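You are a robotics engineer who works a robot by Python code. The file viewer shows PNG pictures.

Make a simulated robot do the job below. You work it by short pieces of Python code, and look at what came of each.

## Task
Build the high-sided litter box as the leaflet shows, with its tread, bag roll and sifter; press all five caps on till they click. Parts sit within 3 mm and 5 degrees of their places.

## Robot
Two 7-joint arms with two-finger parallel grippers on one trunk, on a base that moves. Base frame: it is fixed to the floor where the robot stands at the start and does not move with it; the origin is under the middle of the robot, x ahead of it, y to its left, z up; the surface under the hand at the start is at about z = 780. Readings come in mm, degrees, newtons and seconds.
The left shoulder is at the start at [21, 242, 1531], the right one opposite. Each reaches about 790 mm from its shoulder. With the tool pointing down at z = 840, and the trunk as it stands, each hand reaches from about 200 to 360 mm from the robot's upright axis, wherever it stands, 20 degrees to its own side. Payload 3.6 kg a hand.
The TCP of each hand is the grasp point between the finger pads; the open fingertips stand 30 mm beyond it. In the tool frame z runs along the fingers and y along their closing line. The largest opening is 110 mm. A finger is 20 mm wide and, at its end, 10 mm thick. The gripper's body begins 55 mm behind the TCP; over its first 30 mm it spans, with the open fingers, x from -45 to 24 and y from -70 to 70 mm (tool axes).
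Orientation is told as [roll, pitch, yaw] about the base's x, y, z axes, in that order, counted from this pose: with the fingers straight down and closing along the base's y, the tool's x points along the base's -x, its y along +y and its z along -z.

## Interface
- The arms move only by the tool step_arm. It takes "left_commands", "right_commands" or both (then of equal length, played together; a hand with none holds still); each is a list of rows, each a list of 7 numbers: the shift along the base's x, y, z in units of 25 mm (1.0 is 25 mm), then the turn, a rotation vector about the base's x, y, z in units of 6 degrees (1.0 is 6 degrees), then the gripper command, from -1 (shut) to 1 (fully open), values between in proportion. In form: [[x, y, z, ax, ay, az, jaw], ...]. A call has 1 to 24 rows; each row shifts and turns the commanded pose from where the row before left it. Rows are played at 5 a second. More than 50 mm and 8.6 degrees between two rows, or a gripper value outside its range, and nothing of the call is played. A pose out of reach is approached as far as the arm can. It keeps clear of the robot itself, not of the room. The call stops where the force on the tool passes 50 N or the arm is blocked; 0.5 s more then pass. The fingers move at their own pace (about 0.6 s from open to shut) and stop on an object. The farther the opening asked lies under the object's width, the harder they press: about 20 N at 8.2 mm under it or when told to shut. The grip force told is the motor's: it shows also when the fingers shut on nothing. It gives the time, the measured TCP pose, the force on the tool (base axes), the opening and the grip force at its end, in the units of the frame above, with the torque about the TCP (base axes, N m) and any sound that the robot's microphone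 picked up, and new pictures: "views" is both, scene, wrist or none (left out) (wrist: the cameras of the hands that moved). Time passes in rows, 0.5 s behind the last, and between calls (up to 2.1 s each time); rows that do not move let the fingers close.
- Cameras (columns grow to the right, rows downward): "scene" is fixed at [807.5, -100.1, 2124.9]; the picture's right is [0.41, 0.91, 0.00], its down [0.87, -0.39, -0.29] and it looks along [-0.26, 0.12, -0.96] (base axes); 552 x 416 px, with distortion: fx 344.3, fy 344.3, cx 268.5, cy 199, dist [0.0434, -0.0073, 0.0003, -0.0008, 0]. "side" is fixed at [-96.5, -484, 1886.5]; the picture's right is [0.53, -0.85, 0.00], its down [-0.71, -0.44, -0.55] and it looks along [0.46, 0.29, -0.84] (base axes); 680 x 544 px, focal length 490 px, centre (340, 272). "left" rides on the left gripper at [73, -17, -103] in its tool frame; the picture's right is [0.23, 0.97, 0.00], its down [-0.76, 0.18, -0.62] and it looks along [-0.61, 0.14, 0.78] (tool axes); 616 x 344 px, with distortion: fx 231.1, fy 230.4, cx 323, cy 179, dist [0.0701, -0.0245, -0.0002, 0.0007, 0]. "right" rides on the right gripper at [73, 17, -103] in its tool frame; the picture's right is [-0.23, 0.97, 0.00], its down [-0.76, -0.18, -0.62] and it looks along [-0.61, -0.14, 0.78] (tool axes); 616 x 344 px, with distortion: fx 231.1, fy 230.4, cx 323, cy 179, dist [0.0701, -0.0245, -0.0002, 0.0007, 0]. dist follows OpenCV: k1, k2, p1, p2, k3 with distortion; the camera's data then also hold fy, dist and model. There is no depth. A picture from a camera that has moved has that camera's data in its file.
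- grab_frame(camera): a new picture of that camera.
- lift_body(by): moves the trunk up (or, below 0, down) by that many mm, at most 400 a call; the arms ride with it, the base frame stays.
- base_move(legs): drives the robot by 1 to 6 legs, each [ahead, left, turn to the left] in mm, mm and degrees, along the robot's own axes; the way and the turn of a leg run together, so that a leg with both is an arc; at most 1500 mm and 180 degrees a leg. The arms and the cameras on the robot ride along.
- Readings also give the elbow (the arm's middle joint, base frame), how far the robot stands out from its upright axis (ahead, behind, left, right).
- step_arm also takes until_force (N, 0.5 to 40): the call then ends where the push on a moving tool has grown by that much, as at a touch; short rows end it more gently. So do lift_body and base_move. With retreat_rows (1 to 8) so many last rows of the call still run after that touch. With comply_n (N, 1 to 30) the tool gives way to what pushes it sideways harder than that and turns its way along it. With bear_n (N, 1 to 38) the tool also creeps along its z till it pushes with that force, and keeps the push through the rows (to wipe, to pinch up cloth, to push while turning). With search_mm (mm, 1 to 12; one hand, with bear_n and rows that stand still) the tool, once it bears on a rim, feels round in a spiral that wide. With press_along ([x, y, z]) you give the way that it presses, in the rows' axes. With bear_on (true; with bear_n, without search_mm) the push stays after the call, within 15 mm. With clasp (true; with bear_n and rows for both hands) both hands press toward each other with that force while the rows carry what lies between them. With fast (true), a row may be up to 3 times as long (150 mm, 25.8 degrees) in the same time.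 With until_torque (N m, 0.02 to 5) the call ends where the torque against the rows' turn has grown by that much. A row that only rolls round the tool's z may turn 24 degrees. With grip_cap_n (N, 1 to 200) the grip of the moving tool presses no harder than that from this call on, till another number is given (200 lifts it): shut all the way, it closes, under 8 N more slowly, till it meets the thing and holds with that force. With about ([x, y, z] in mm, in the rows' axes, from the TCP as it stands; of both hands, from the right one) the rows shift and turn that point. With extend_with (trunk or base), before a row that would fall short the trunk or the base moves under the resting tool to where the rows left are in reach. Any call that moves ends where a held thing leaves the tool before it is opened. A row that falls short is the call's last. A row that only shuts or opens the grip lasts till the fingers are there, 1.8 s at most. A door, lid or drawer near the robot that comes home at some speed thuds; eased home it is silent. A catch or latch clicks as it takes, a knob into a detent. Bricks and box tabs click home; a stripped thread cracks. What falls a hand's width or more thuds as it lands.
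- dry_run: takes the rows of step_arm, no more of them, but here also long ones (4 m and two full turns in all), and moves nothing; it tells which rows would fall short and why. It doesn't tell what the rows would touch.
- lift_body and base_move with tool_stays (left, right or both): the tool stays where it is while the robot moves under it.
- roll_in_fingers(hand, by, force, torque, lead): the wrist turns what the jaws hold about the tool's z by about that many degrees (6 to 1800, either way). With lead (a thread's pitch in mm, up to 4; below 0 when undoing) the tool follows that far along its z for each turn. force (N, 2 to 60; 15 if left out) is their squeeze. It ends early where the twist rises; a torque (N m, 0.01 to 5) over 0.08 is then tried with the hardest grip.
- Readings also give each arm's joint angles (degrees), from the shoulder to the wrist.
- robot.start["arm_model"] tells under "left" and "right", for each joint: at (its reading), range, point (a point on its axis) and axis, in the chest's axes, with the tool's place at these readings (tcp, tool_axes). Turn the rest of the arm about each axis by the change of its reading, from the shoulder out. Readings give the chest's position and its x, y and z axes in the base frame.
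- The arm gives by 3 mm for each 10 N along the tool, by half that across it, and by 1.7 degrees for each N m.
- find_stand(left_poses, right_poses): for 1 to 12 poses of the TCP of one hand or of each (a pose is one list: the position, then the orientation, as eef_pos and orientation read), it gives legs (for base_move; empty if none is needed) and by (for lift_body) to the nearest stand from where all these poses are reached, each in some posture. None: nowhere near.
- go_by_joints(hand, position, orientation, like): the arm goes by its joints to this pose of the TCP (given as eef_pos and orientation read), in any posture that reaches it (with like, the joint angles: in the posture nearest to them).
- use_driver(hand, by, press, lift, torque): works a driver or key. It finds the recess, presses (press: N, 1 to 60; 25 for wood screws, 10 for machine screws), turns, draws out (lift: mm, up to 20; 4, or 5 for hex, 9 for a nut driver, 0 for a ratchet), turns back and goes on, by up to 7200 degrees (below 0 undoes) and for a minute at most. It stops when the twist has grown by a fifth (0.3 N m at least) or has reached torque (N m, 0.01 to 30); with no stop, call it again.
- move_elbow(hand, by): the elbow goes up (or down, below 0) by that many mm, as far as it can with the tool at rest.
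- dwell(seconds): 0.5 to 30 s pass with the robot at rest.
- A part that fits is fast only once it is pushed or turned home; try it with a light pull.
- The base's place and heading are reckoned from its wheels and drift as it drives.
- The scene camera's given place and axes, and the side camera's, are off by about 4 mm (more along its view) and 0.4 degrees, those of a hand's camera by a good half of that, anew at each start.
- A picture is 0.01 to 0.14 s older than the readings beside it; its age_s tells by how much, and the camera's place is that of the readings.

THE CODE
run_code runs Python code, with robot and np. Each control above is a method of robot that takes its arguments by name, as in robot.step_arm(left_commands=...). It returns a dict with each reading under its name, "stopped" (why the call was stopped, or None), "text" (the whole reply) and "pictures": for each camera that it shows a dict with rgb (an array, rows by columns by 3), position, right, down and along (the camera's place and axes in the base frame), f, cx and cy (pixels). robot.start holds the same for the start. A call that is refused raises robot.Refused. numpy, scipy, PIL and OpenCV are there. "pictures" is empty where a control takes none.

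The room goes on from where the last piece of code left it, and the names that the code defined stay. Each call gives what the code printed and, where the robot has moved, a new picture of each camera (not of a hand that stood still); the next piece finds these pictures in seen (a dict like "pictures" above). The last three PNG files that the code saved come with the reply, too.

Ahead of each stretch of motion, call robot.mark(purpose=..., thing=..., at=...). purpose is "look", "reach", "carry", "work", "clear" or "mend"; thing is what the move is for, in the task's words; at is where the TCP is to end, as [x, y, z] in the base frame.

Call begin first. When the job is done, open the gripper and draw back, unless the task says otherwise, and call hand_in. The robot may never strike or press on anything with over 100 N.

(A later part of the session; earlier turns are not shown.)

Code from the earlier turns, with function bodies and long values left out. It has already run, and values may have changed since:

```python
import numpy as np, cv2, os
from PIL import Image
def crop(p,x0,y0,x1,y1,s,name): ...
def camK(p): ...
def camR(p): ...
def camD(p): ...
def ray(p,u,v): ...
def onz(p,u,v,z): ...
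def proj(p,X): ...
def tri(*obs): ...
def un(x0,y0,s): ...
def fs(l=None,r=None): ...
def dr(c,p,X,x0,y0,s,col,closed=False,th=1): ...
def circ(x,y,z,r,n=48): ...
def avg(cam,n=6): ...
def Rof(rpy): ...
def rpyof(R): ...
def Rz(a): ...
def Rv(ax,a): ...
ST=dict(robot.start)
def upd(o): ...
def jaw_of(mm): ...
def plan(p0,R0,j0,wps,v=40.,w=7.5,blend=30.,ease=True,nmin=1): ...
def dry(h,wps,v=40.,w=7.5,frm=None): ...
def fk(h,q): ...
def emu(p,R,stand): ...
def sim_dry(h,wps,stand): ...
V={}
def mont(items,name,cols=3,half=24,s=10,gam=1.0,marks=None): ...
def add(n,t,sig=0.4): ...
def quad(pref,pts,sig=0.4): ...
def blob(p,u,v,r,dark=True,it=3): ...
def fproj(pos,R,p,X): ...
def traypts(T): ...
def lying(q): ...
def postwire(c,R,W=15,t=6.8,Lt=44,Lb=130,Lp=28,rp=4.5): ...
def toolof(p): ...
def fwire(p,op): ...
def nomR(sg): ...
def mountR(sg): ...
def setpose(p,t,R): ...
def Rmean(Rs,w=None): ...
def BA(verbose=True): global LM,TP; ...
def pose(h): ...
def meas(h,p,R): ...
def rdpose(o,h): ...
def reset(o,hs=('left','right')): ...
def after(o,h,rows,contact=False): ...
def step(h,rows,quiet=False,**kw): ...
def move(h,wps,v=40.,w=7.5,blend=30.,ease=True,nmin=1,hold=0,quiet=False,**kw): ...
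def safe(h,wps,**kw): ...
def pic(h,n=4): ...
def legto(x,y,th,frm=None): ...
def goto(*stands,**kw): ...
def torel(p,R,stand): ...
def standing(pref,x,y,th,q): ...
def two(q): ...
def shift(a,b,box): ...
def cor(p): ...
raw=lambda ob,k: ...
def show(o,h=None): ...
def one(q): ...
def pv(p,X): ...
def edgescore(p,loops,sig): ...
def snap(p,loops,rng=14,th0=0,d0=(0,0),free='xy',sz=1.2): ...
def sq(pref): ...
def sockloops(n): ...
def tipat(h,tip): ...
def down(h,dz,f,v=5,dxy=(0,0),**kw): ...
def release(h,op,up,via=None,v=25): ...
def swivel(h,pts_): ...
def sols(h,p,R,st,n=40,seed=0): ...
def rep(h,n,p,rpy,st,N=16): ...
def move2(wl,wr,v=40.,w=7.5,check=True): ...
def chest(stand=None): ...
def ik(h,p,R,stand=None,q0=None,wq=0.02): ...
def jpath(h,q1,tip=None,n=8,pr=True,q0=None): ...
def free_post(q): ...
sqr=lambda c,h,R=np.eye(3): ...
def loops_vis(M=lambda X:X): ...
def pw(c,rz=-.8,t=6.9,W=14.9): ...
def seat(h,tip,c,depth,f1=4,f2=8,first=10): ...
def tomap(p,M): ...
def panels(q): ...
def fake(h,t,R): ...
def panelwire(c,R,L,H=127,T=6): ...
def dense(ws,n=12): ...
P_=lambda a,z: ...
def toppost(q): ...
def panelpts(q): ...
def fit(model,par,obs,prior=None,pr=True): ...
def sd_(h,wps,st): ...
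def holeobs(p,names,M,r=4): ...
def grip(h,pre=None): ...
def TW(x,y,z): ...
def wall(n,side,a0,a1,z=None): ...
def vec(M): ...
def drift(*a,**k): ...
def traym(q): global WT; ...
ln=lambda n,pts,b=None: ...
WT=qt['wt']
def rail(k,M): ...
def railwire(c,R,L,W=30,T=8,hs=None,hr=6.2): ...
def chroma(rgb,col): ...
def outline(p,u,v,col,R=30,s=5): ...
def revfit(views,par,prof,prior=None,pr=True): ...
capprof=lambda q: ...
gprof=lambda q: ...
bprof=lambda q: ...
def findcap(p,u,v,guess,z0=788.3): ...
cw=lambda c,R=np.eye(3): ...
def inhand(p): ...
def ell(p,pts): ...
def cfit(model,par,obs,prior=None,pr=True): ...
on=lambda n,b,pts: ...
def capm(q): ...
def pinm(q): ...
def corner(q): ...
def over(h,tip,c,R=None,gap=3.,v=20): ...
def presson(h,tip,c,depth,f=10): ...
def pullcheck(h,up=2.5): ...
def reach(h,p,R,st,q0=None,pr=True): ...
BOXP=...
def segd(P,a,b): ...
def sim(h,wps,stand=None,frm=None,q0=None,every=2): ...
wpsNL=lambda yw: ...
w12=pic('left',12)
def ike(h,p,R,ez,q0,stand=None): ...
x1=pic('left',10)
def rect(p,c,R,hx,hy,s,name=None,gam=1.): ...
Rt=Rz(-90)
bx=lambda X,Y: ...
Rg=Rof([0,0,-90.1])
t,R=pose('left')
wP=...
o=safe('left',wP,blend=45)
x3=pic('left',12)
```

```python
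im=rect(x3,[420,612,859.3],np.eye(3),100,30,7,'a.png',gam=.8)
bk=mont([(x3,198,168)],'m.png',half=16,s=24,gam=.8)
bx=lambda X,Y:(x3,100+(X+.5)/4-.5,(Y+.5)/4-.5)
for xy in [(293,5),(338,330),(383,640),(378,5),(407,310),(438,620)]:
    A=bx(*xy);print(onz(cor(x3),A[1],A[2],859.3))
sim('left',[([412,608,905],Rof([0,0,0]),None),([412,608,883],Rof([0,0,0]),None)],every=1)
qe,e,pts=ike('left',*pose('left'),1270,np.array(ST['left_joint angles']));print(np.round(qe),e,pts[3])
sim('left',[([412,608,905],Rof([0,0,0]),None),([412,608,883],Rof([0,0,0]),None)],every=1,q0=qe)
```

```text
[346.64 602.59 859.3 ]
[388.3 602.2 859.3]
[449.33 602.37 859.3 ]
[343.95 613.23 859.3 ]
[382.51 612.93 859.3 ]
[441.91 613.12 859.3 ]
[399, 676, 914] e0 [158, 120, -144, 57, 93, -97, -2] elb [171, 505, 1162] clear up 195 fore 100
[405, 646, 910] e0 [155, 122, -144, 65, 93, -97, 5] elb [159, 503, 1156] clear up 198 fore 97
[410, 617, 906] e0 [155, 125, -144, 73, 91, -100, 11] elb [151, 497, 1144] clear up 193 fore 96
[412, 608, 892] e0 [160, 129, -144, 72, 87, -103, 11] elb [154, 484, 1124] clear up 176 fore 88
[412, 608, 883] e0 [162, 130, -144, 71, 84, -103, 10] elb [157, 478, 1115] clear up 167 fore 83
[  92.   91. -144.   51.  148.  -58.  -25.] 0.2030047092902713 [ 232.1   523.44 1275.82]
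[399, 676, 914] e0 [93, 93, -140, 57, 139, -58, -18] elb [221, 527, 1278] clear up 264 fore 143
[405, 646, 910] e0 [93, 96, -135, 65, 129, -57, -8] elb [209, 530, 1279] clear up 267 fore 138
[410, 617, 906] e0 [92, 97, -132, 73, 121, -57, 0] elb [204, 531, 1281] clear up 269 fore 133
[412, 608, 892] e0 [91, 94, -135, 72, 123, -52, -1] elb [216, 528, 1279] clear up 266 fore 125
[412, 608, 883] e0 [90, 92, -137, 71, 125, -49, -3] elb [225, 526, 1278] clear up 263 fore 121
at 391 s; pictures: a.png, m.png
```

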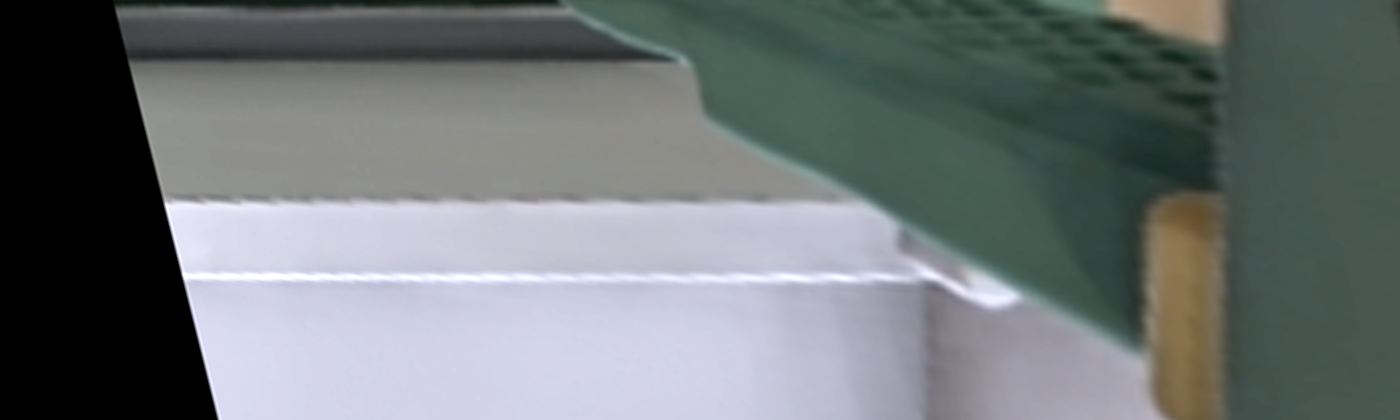

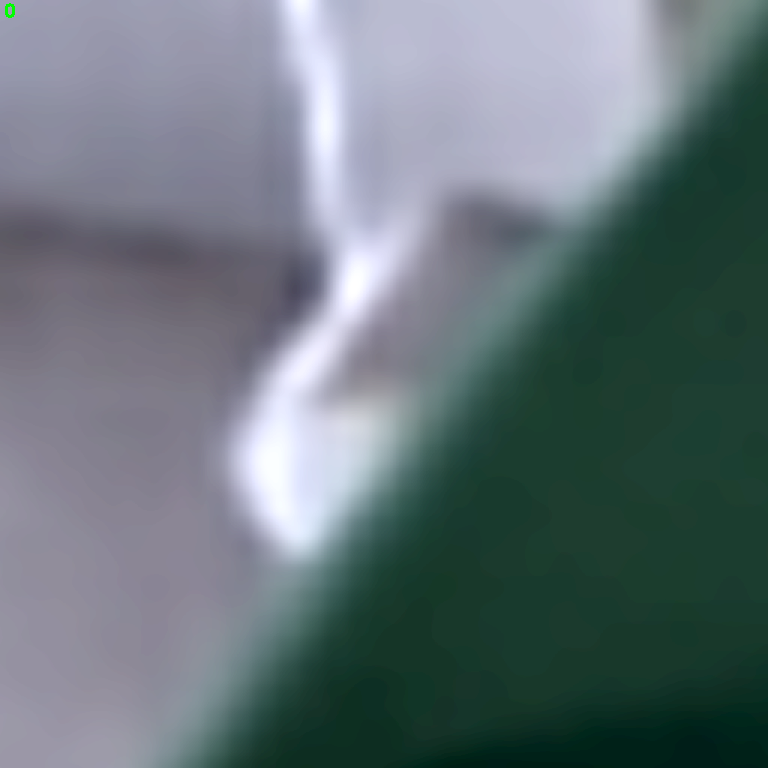

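```python
o=upd(robot.move_elbow(hand='left',by=90));reset(o,['left']);show(o,'left')
x4=pic('left',8)
bk=mont([(x3,198,168),(x4,198,168)],'m.png',half=24,s=14,gam=.8,cols=2)
print(pose('left')[0],rpyof(pose('left')[1]))
im=rect(x4,[420,612,859.3],np.eye(3),100,30,7,'a.png',gam=.8)
```

```text
t=391.3 stop=None base=[31.6, 5.2, -15.1] chestz=1301
 left p=[395.4, 692.7, 916.0] rpy=[0.4, -0.2, 0.3] F=[0.0, 0.5, -0.5] T=[-0.01, -0.02, -0.03] open=71.2 grip=19.9 q=[157, 118, -146, 52, 96, -94, -6] elb=[177, 509, 1172]
 extra {'left hand out of reach, approached as far as the arm can': 'row 1'}
[395.7  692.7  916.03] [ 0.34 -0.25  0.39]
at 391 s; pictures: scene, side, m.png, a.png
```

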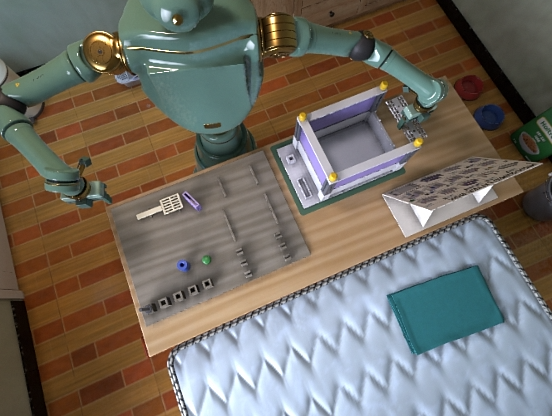

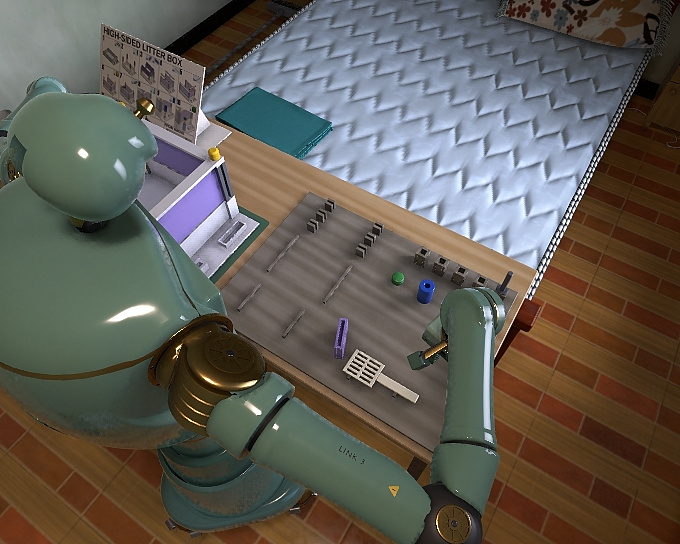

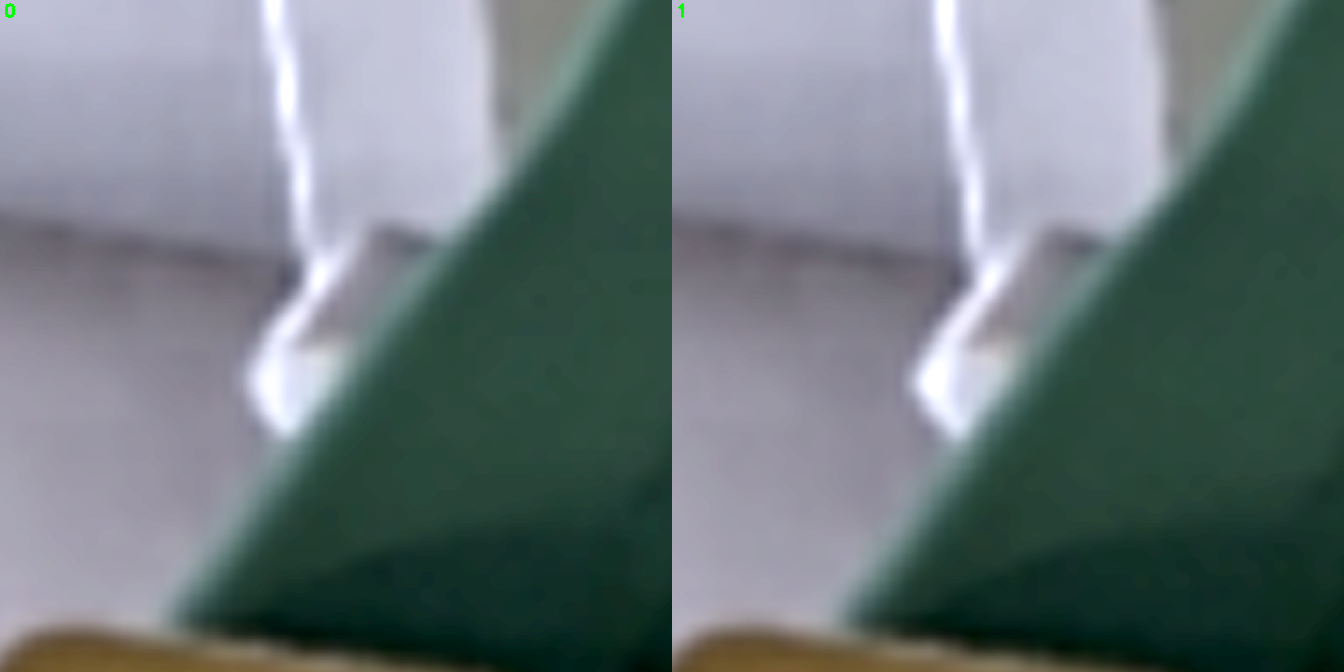

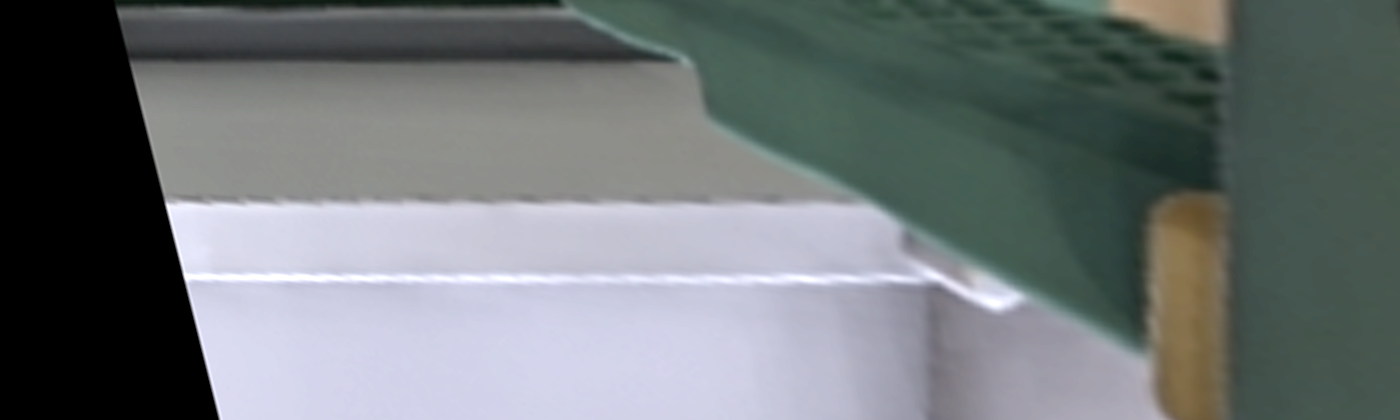

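```python
Rp=Rof([0,0,-0.15])
holeF=np.array([-41.4,0.25,23.7])
pegF=np.array([452.4,607.5,870.])
g=pegF+[0,0,4]-Rp@holeF;print(g)
o=safe('left',[([g[0],672,912],Rp,None),(g+[0,0,8],Rp,None),(g,Rp,None)],v=20,blend=12,until_force=6)
q_=np.array(ST['left_joint angles']);C,c=chest();pts=fk('left',q_)[2]@C.T+c;print('clear',segd(BOXP,pts[3],pts[5]))
x5=pic('left',12)
t,R=pose('left');Rr=R@np.diag([-1,1,-1])
im=rect(x5,t+R@[0,0,18.7],Rr,90,48,8,'a.png',gam=.8)
Image.fromarray(cv2.resize(x5['rgb'][:230,60:480],None,fx=3.5,fy=3.5,interpolation=cv2.INTER_CUBIC)).save('b.png')
print(tipat('left',holeF),tipat('left',holeF+[120,0,0]))
```

```text
[411.   607.36 897.7 ]
t=395.6 stop=None base=[31.6, 5.2, -15.1] chestz=1301
 left p=[409.5, 606.3, 897.3] rpy=[-0.4, 0.1, -0.4] F=[0.2, 0.2, -0.7] T=[-0.05, 0.02, 0.01] open=71.2 grip=19.9 q=[152, 124, -147, 74, 93, -96, 12] elb=[151, 502, 1152]
 est [410.4  606.94 897.54] [-0.4  0.1 -0.4]
clear 94.3017033258393
[452.02 606.66 873.64] [332.02 607.43 873.81]
at 396 s; pictures: scene, left, side, a.png, b.png
```

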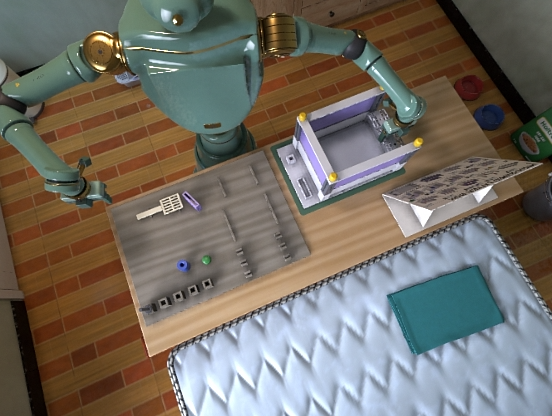

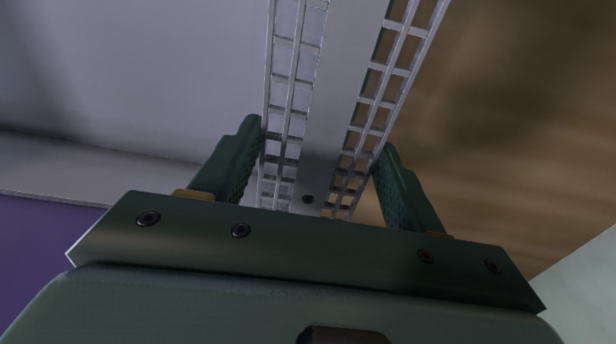

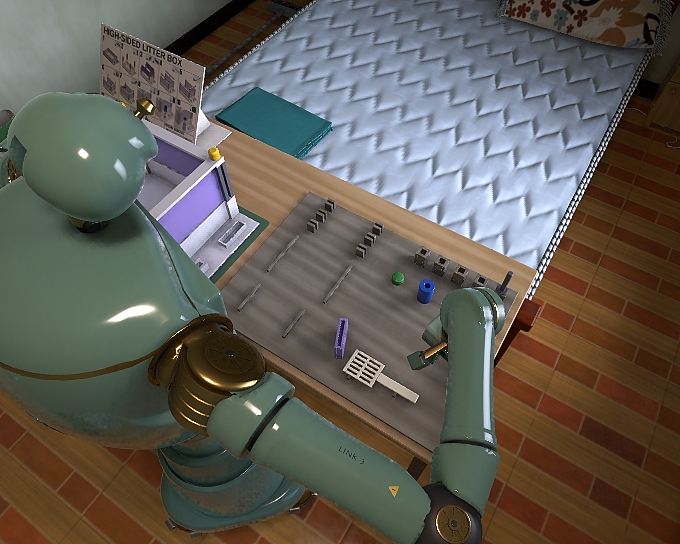

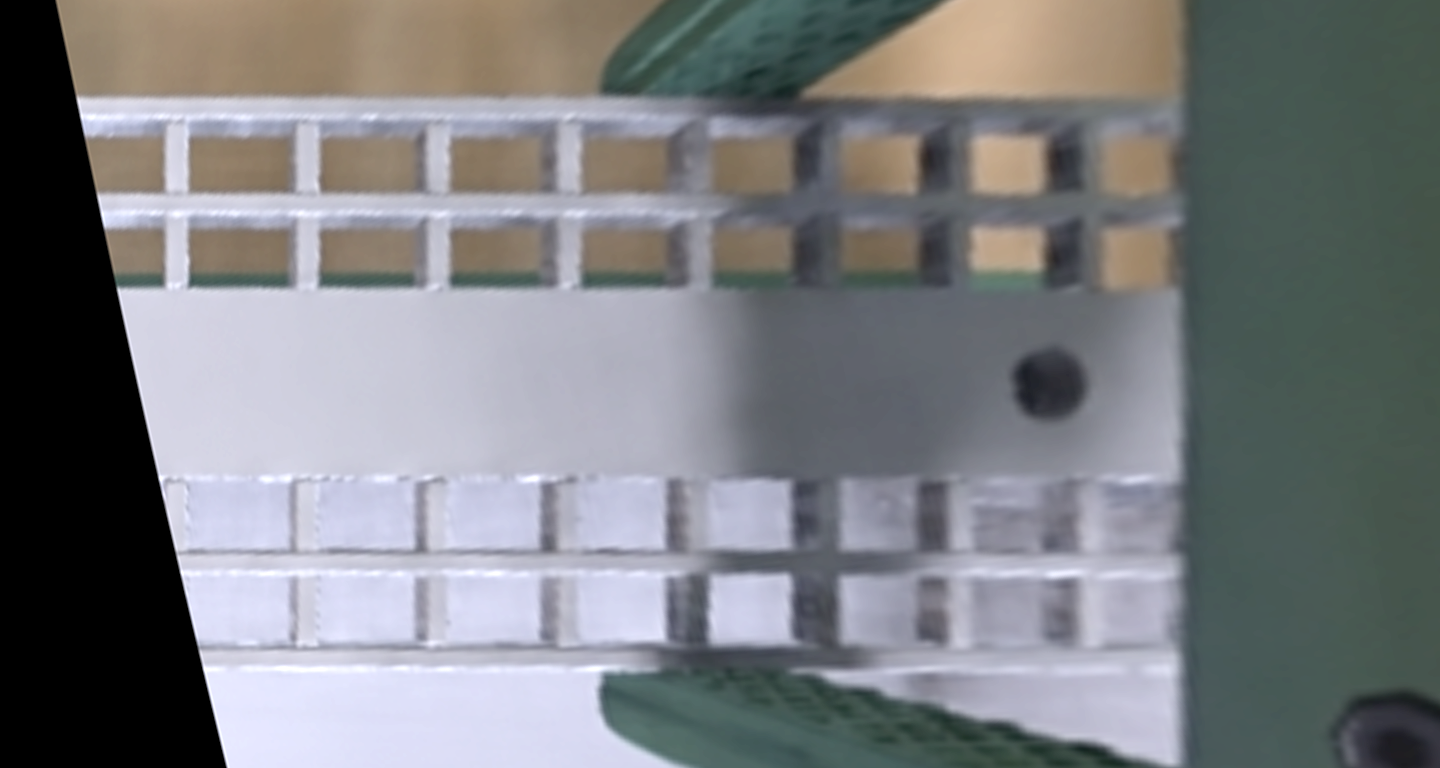

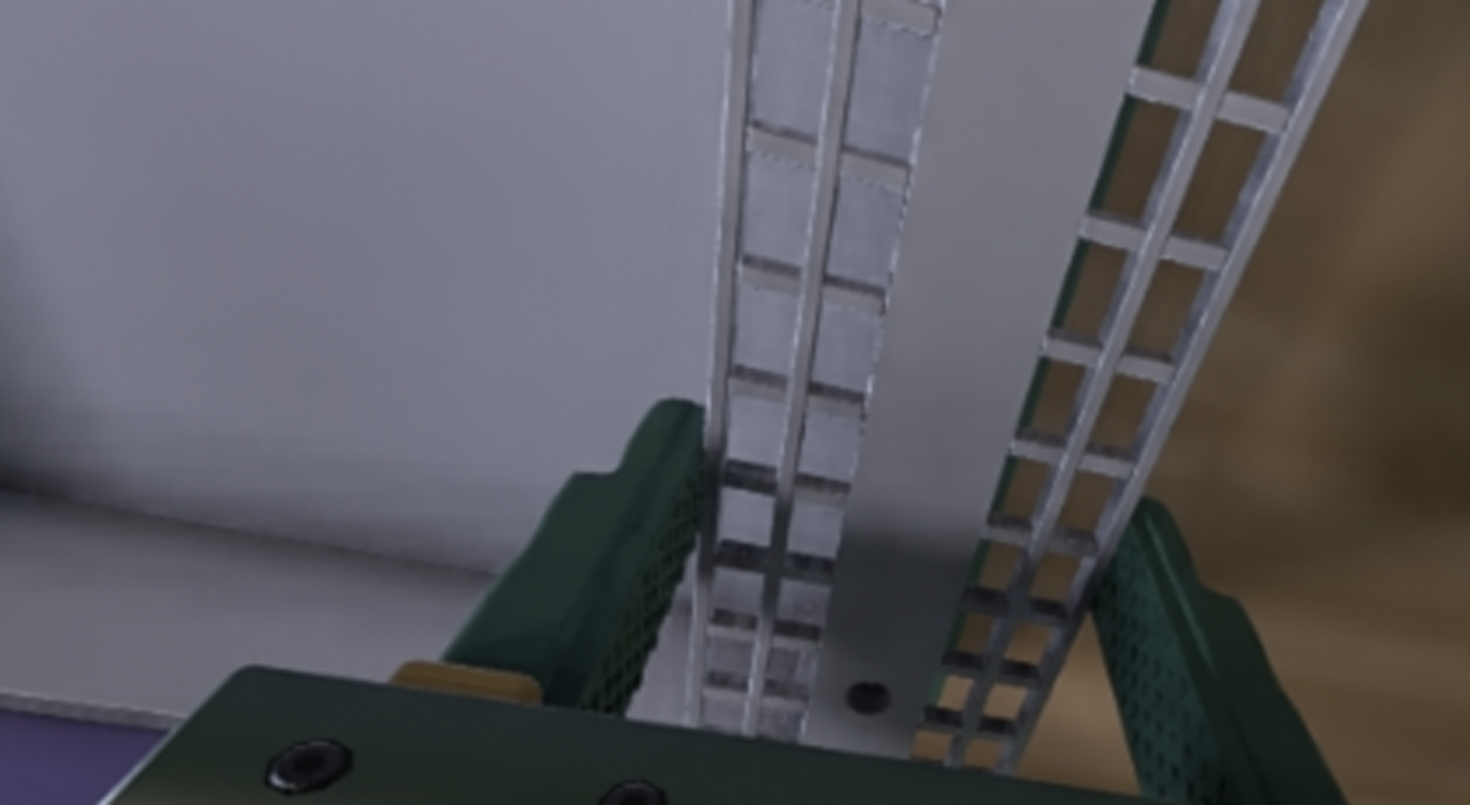

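```python
def edgex(p,z,ys,x0,x1,axis=0,sign=0):
    out=[]
    for y in ys:
        xs=np.arange(x0,x1,.1);P=np.c_[xs,np.full_like(xs,y),np.full_like(xs,z)]
        if axis: P=P[:,[1,0,2]]
        acc=0
        for dy in(-1,0,1):
            Q=P.copy();Q[:,1-axis]+=dy;U=pv(cor(p),Q).astype(np.float32)
            acc=acc+cv2.remap(p['rgb'].astype(np.float32),U[None,:,0],U[None,:,1],cv2.INTER_CUBIC)[0]
        g=np.linalg.norm(np.gradient(acc,axis=0),axis=1);out.append(round(float(xs[np.argmax(g)]),2))
    return out
a_=rect(x3,[512,490,859.3],Rz(-90),110,22,6,gam=.8);b_=rect(x5,[512,490,859.3],Rz(-90),110,22,6,gam=.8)
Image.fromarray(np.vstack([a_,b_])).save('a.png')
print(edgex(x5,783,[360,385,400,440,480,500],618,635,axis=1))
```

```text
[623.3, 623.9, 631.2, 632.4, 634.3, 633.8]
at 396 s; pictures: a.png
```

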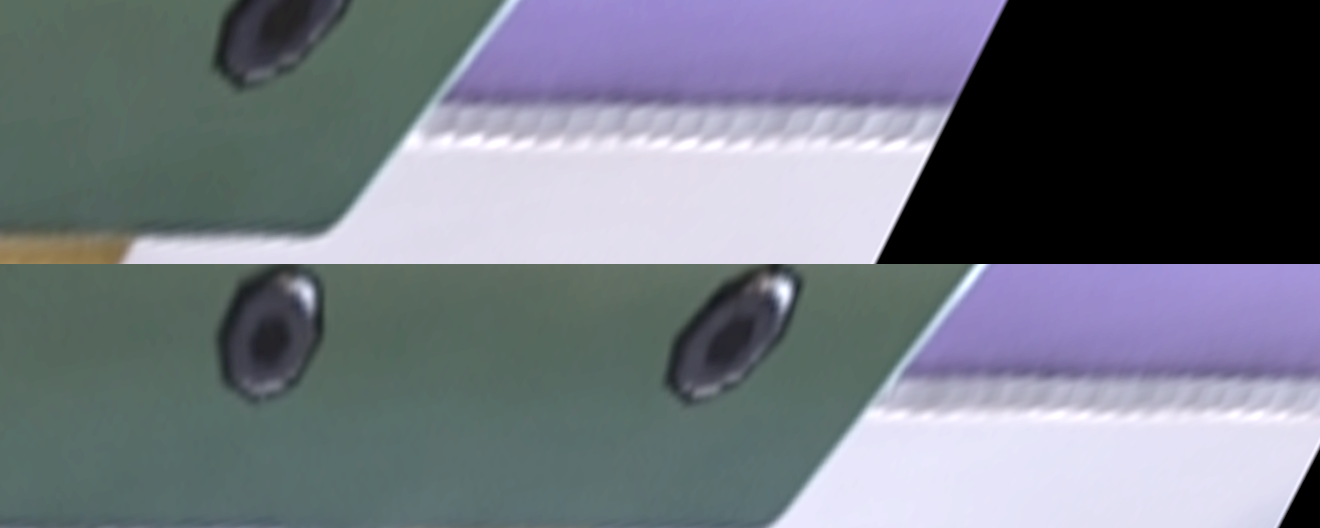

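```python
print(WT)
a_=rect(w12,[485,600,859.3],np.eye(3),55,28,12,gam=.8)
b_=rect(w12,[485,600,869],np.eye(3),55,28,12,gam=.8)
Image.fromarray(np.vstack([a_,b_])).save('a.png')
def pegm(q):
    c=np.array([q['x'],q['y'],q['z']]);return dict(base=(c,q['r']),sh=(c+[0,0,q['h']],q['r']))
bk=mont([(x3,198,168)],'m.png',half=16,s=24,gam=.8)
obs=on('base',bk,[(470,190),(540,205)])+on('sh',bk,[(232,470),(262,530),(250,410),(350,400),(400,393)])
qg=cfit(pegm,dict(x=452,y=607.6,z=859.3,r=4,h=9.2),obs,dict(z=(859.3,.3),r=(4,.1),h=(9.2,.8),y=(607.6,.3)))
```

```text
6.780174612869005
{'x': '452.08±0.37', 'y': '607.51±0.23', 'z': '859.35±0.29', 'r': '4.03±0.10', 'h': '11.20±0.46'} res [0.0, 0.1, 0.0, 0.2, 0.1, -0.4, 0.4]
at 396 s; pictures: a.png, m.png
```

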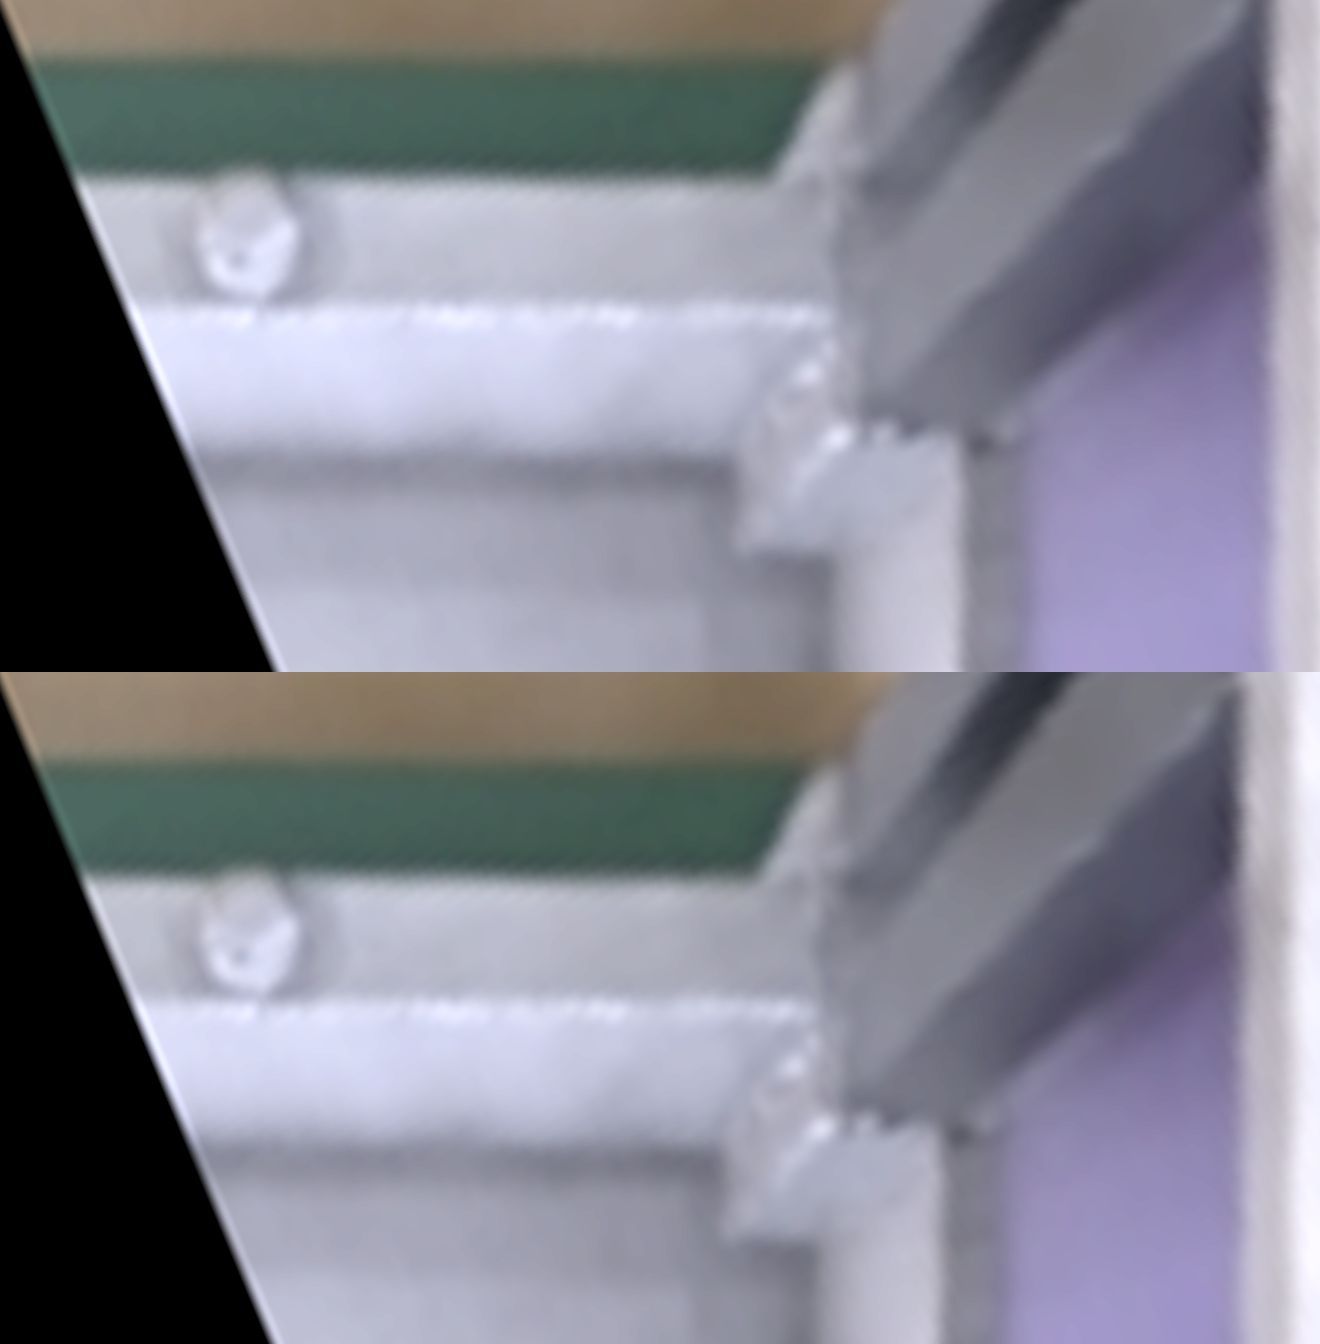

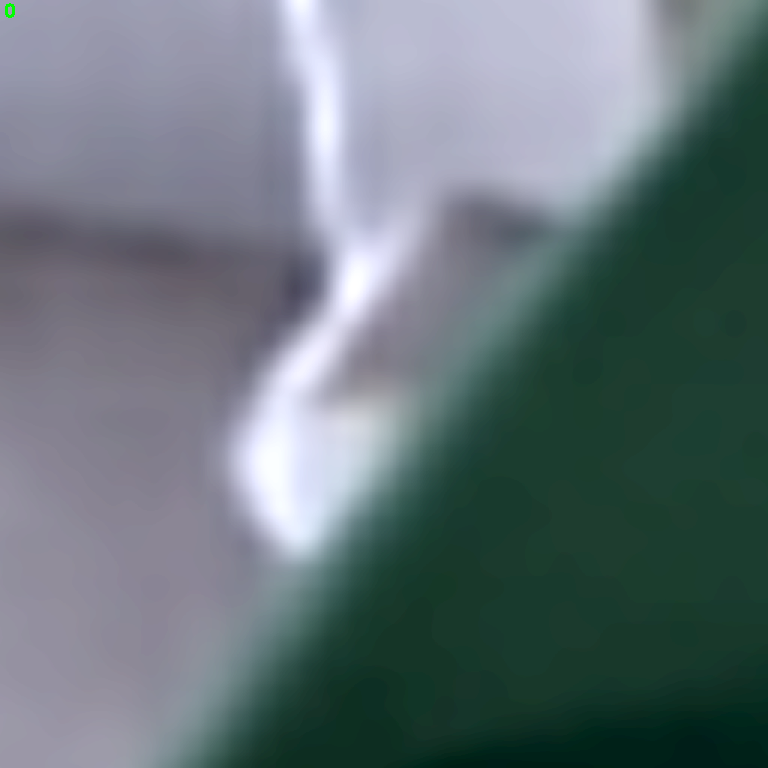

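```python
holeF=np.array([-41.15,0.0,23.7]);pegF=np.array([451.6,607.6,872.5]);Rp=Rof([0,0,0.0])
g=pegF-Rp@holeF
o=move('left',[(g+[0,0,0.6],Rp,None),(g+[0,0,-17],Rp,None)],v=3,blend=0,ease=False,until_force=4)
print(tipat('left',holeF),tipat('left',holeF+[120,0,0]))
x6=pic('left',10)
t,R=pose('left');Rr=R@np.diag([-1,1,-1])
im=rect(x6,t+R@[0,0,18.7],Rr,90,48,8,'a.png',gam=.8)
```

```text
t=397.4 stop=stopped in row 7 (left hand): the force on the tool changed by as much as was asked; the commanded pose now li base=[31.6, 5.2, -15.1] chestz=1299
 left p=[411.0, 607.3, 883.4] rpy=[0.2, -0.1, 0.0] F=[-0.3, 1.0, 1.5] T=[0.02, 0.07, 0.01] open=71.2 grip=20.4 q=[156, 126, -147, 72, 89, -97, 11] elb=[152, 496, 1134]
 est [411.   607.3  883.38] [ 0.2 -0.1  0. ]
[452.19 607.38 859.75] [332.19 607.38 859.55]
at 397 s; pictures: scene, left, side, a.png
```

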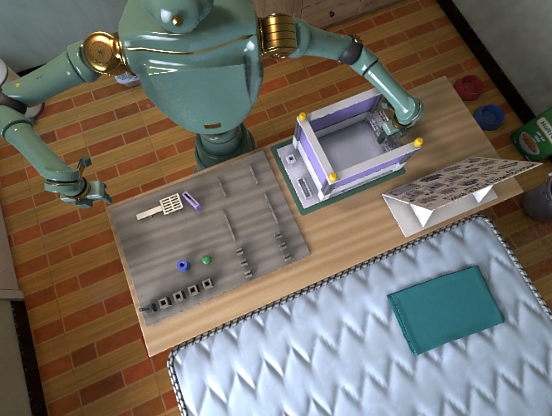

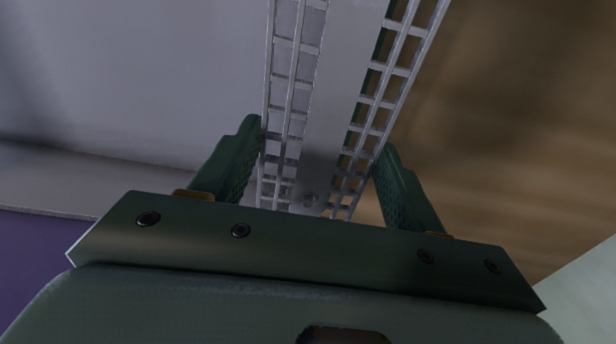

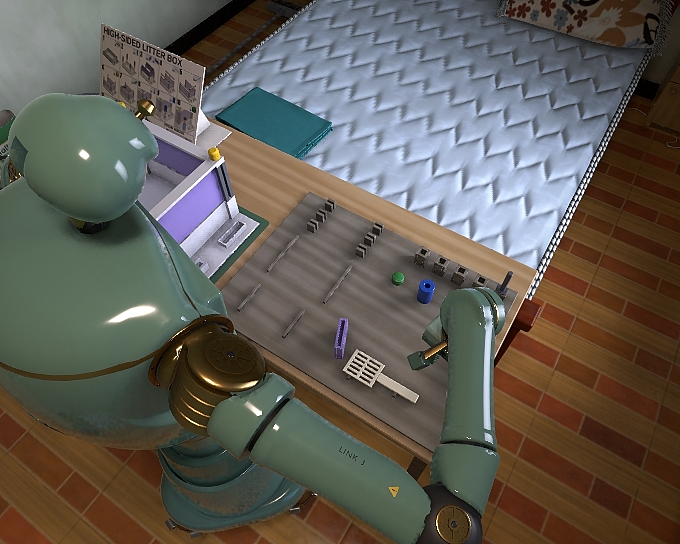

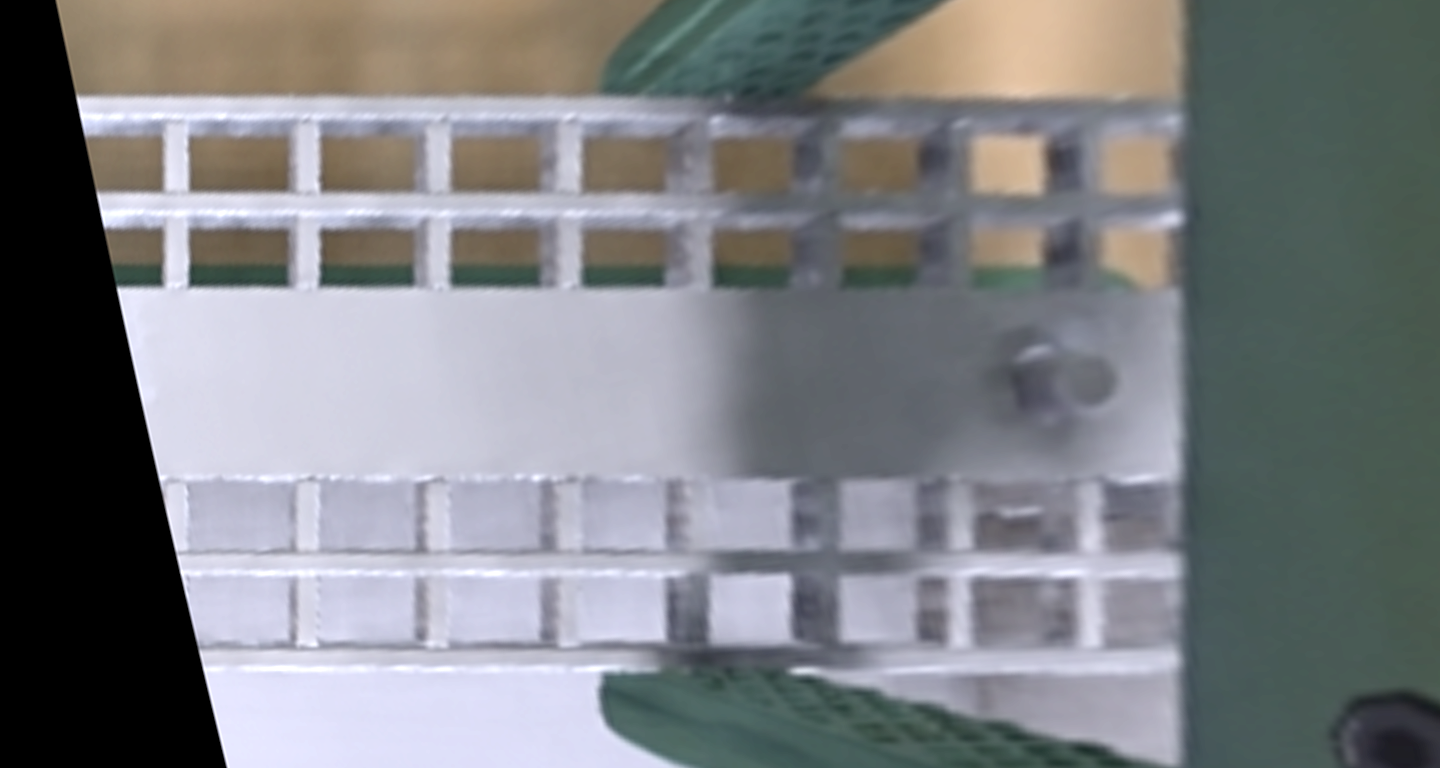

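```python
robot.mark(purpose='clear',thing='tread on the left wall',at=[455,420,1100])
release('left',90,0)
t,R=pose('left')
w=[(t+[3,0,60],R,None),([414,607,1090],R,None),([465,400,1105],Rof([0,0,-10]),jaw_of(40))]
sim('left',w,every=2)
o=safe('left',w,blend=20,v=35)
s3=pic('scene',8)
mont([(s3,385,127)],'m.png',half=45,s=10)
```

```text
[412, 608, 903] e0 [155, 126, -144, 75, 91, -101, 13] elb [148, 497, 1140] clear up 191 fore 95
[414, 608, 976] e0 [146, 122, -133, 83, 101, -112, 22] elb [140, 512, 1170] clear up 215 fore 143
[414, 607, 1049] e0 [139, 118, -120, 88, 113, -124, 32] elb [139, 524, 1201] clear up 232 fore 191
[422, 576, 1092] e0 [132, 115, -113, 95, 122, -130, 42] elb [142, 530, 1222] clear up 244 fore 222
[439, 506, 1097] e0 [130, 111, -116, 105, 125, -127, 51] elb [156, 533, 1235] clear up 247 fore 235
[456, 435, 1102] e0 [129, 104, -120, 113, 126, -121, 59] elb [186, 533, 1256] clear up 252 fore 250
[465, 400, 1105] e0 [129, 99, -122, 115, 126, -117, 62] elb [208, 530, 1270] clear up 259 fore 259
t=402.3 stop=None base=[31.6, 5.2, -15.1] chestz=1297
 left p=[464.3, 399.2, 1105.7] rpy=[0.0, 0.2, -9.8] F=[0.5, 0.4, 0.5] T=[0.02, 0.0, -0.03] open=40.4 grip=0.0 q=[124, 99, -116, 116, 126, -117, 62] elb=[206, 530, 1271]
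 est [ 464.55  399.48 1105.45] [-0.    0.15 -9.85]
at 402 s; pictures: scene, left, side, m.png
```

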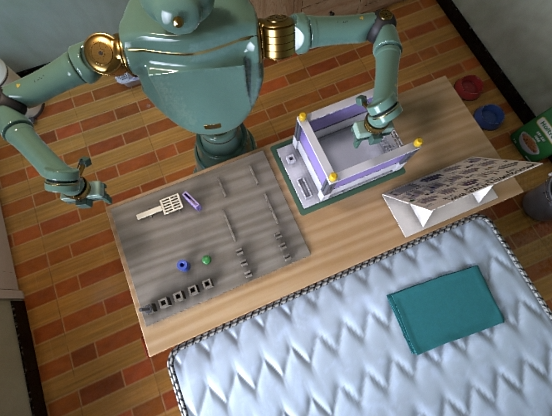

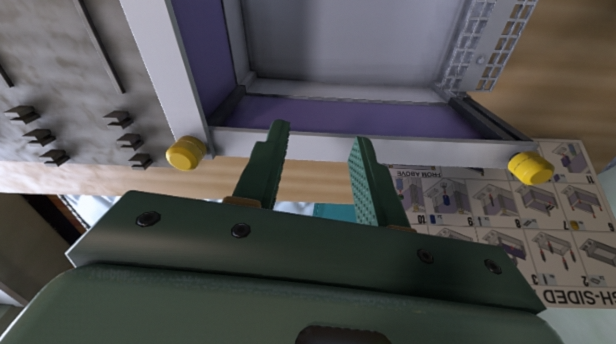

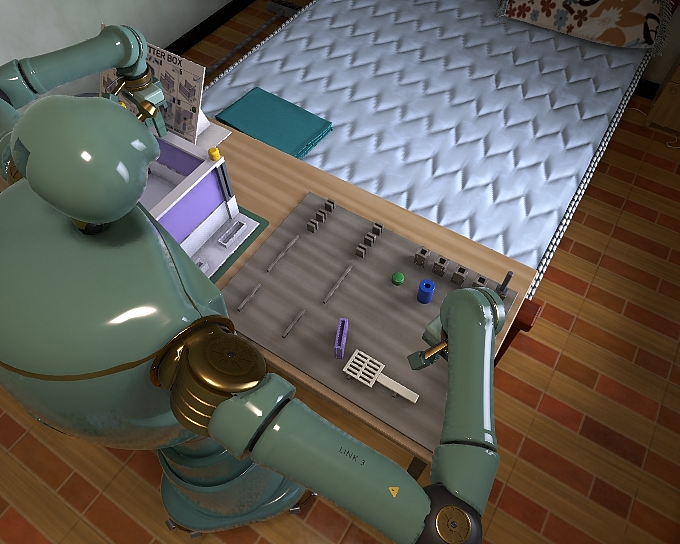

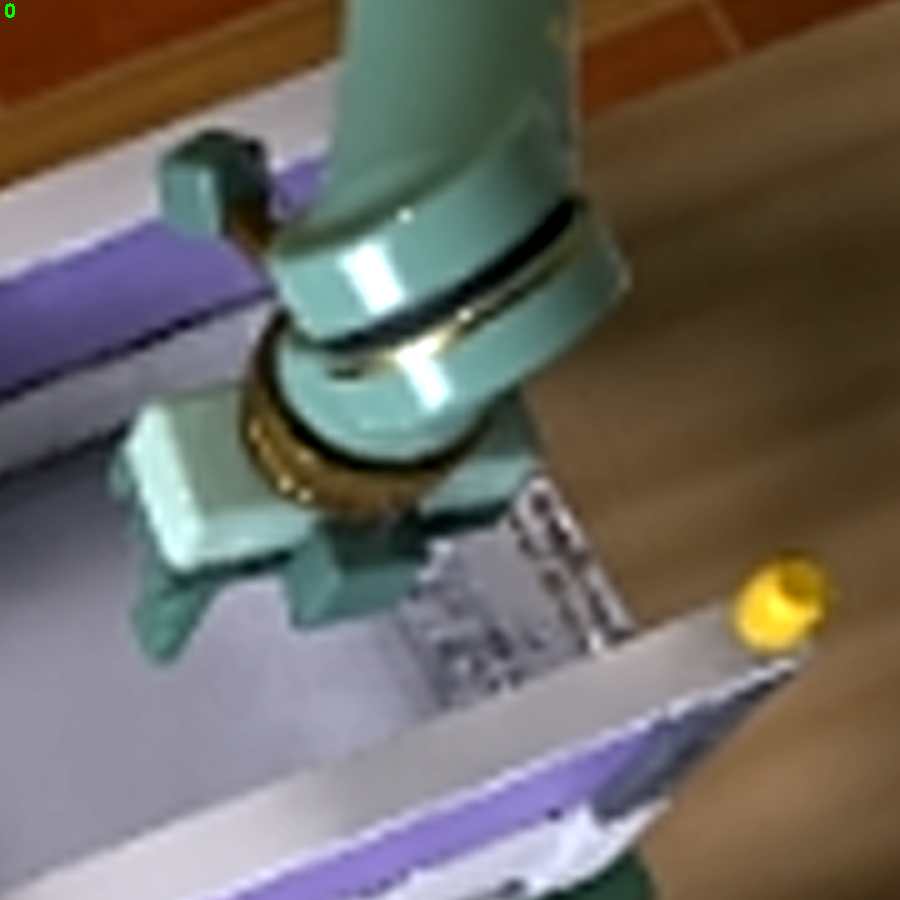

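```python
x7=pic('left',10)
rect(x7,[392,600,864.5],np.eye(3),140,55,5,'a.png',gam=.8)
ims=[V[k]['rgb'] for k in ['L1','L2','L3','L4']]
Image.fromarray(np.vstack([np.hstack(ims[:2]),np.hstack(ims[2:])])).save('b.png')
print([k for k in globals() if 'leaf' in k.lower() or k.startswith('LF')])
```

```text
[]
at 402 s; pictures: a.png, b.png
```

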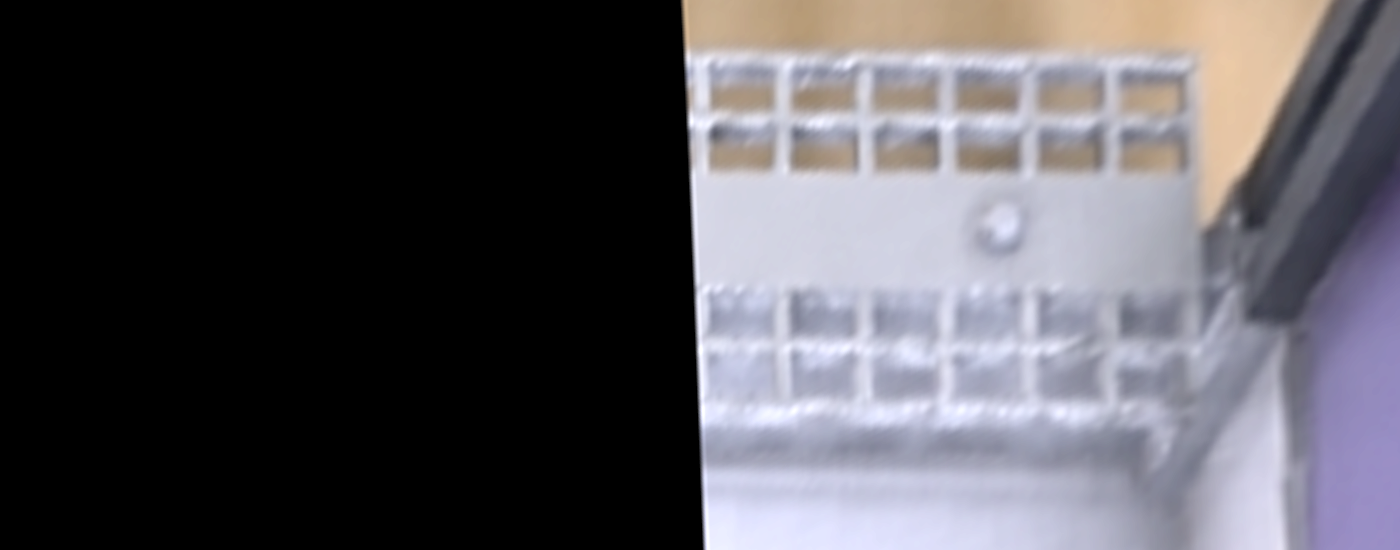

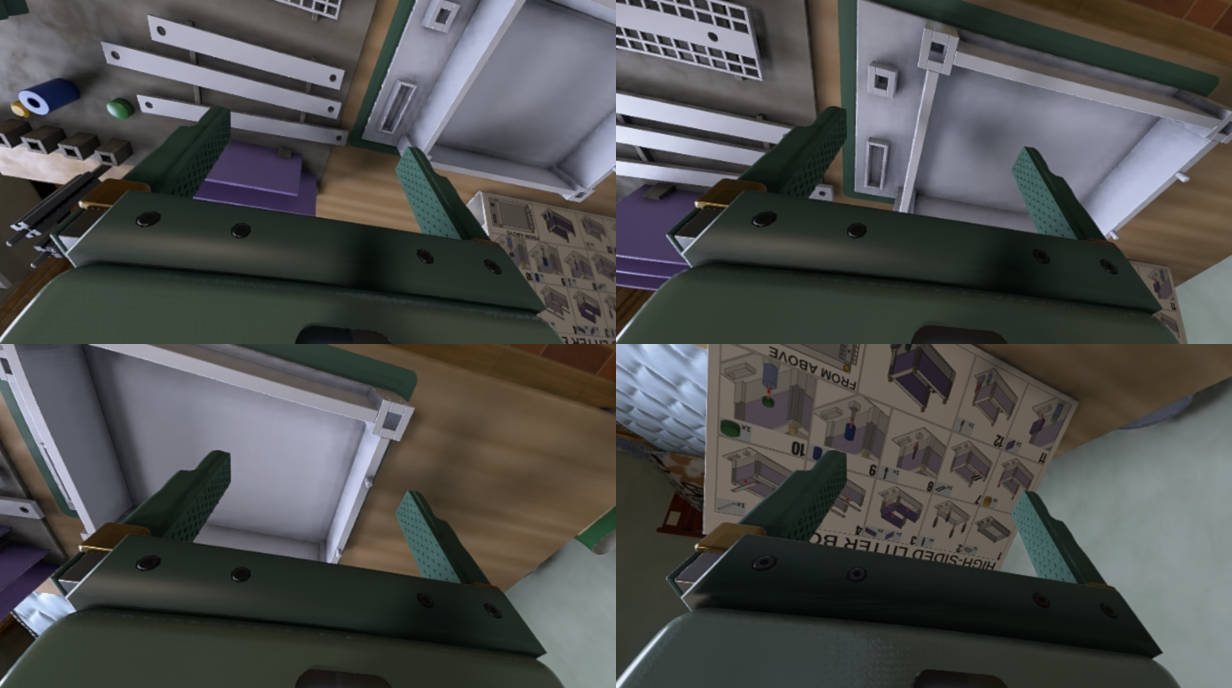

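```python
im=V['L4']['rgb'][0:150,80:480][::-1,::-1].astype(float)
im=(np.clip(im/np.percentile(im,97),0,1)**.9*255).astype(np.uint8)
Image.fromarray(cv2.resize(im,None,fx=4,fy=4,interpolation=cv2.INTER_CUBIC)).save('a.png')
im=w12['rgb'][100:250,200:490][::-1,::-1].astype(float)
im=(np.clip(im/np.percentile(im,97),0,1)**.9*255).astype(np.uint8)
Image.fromarray(cv2.resize(im,None,fx=5,fy=5,interpolation=cv2.INTER_CUBIC)).save('b.png')
```

```text
at 402 s; pictures: a.png, b.png
```

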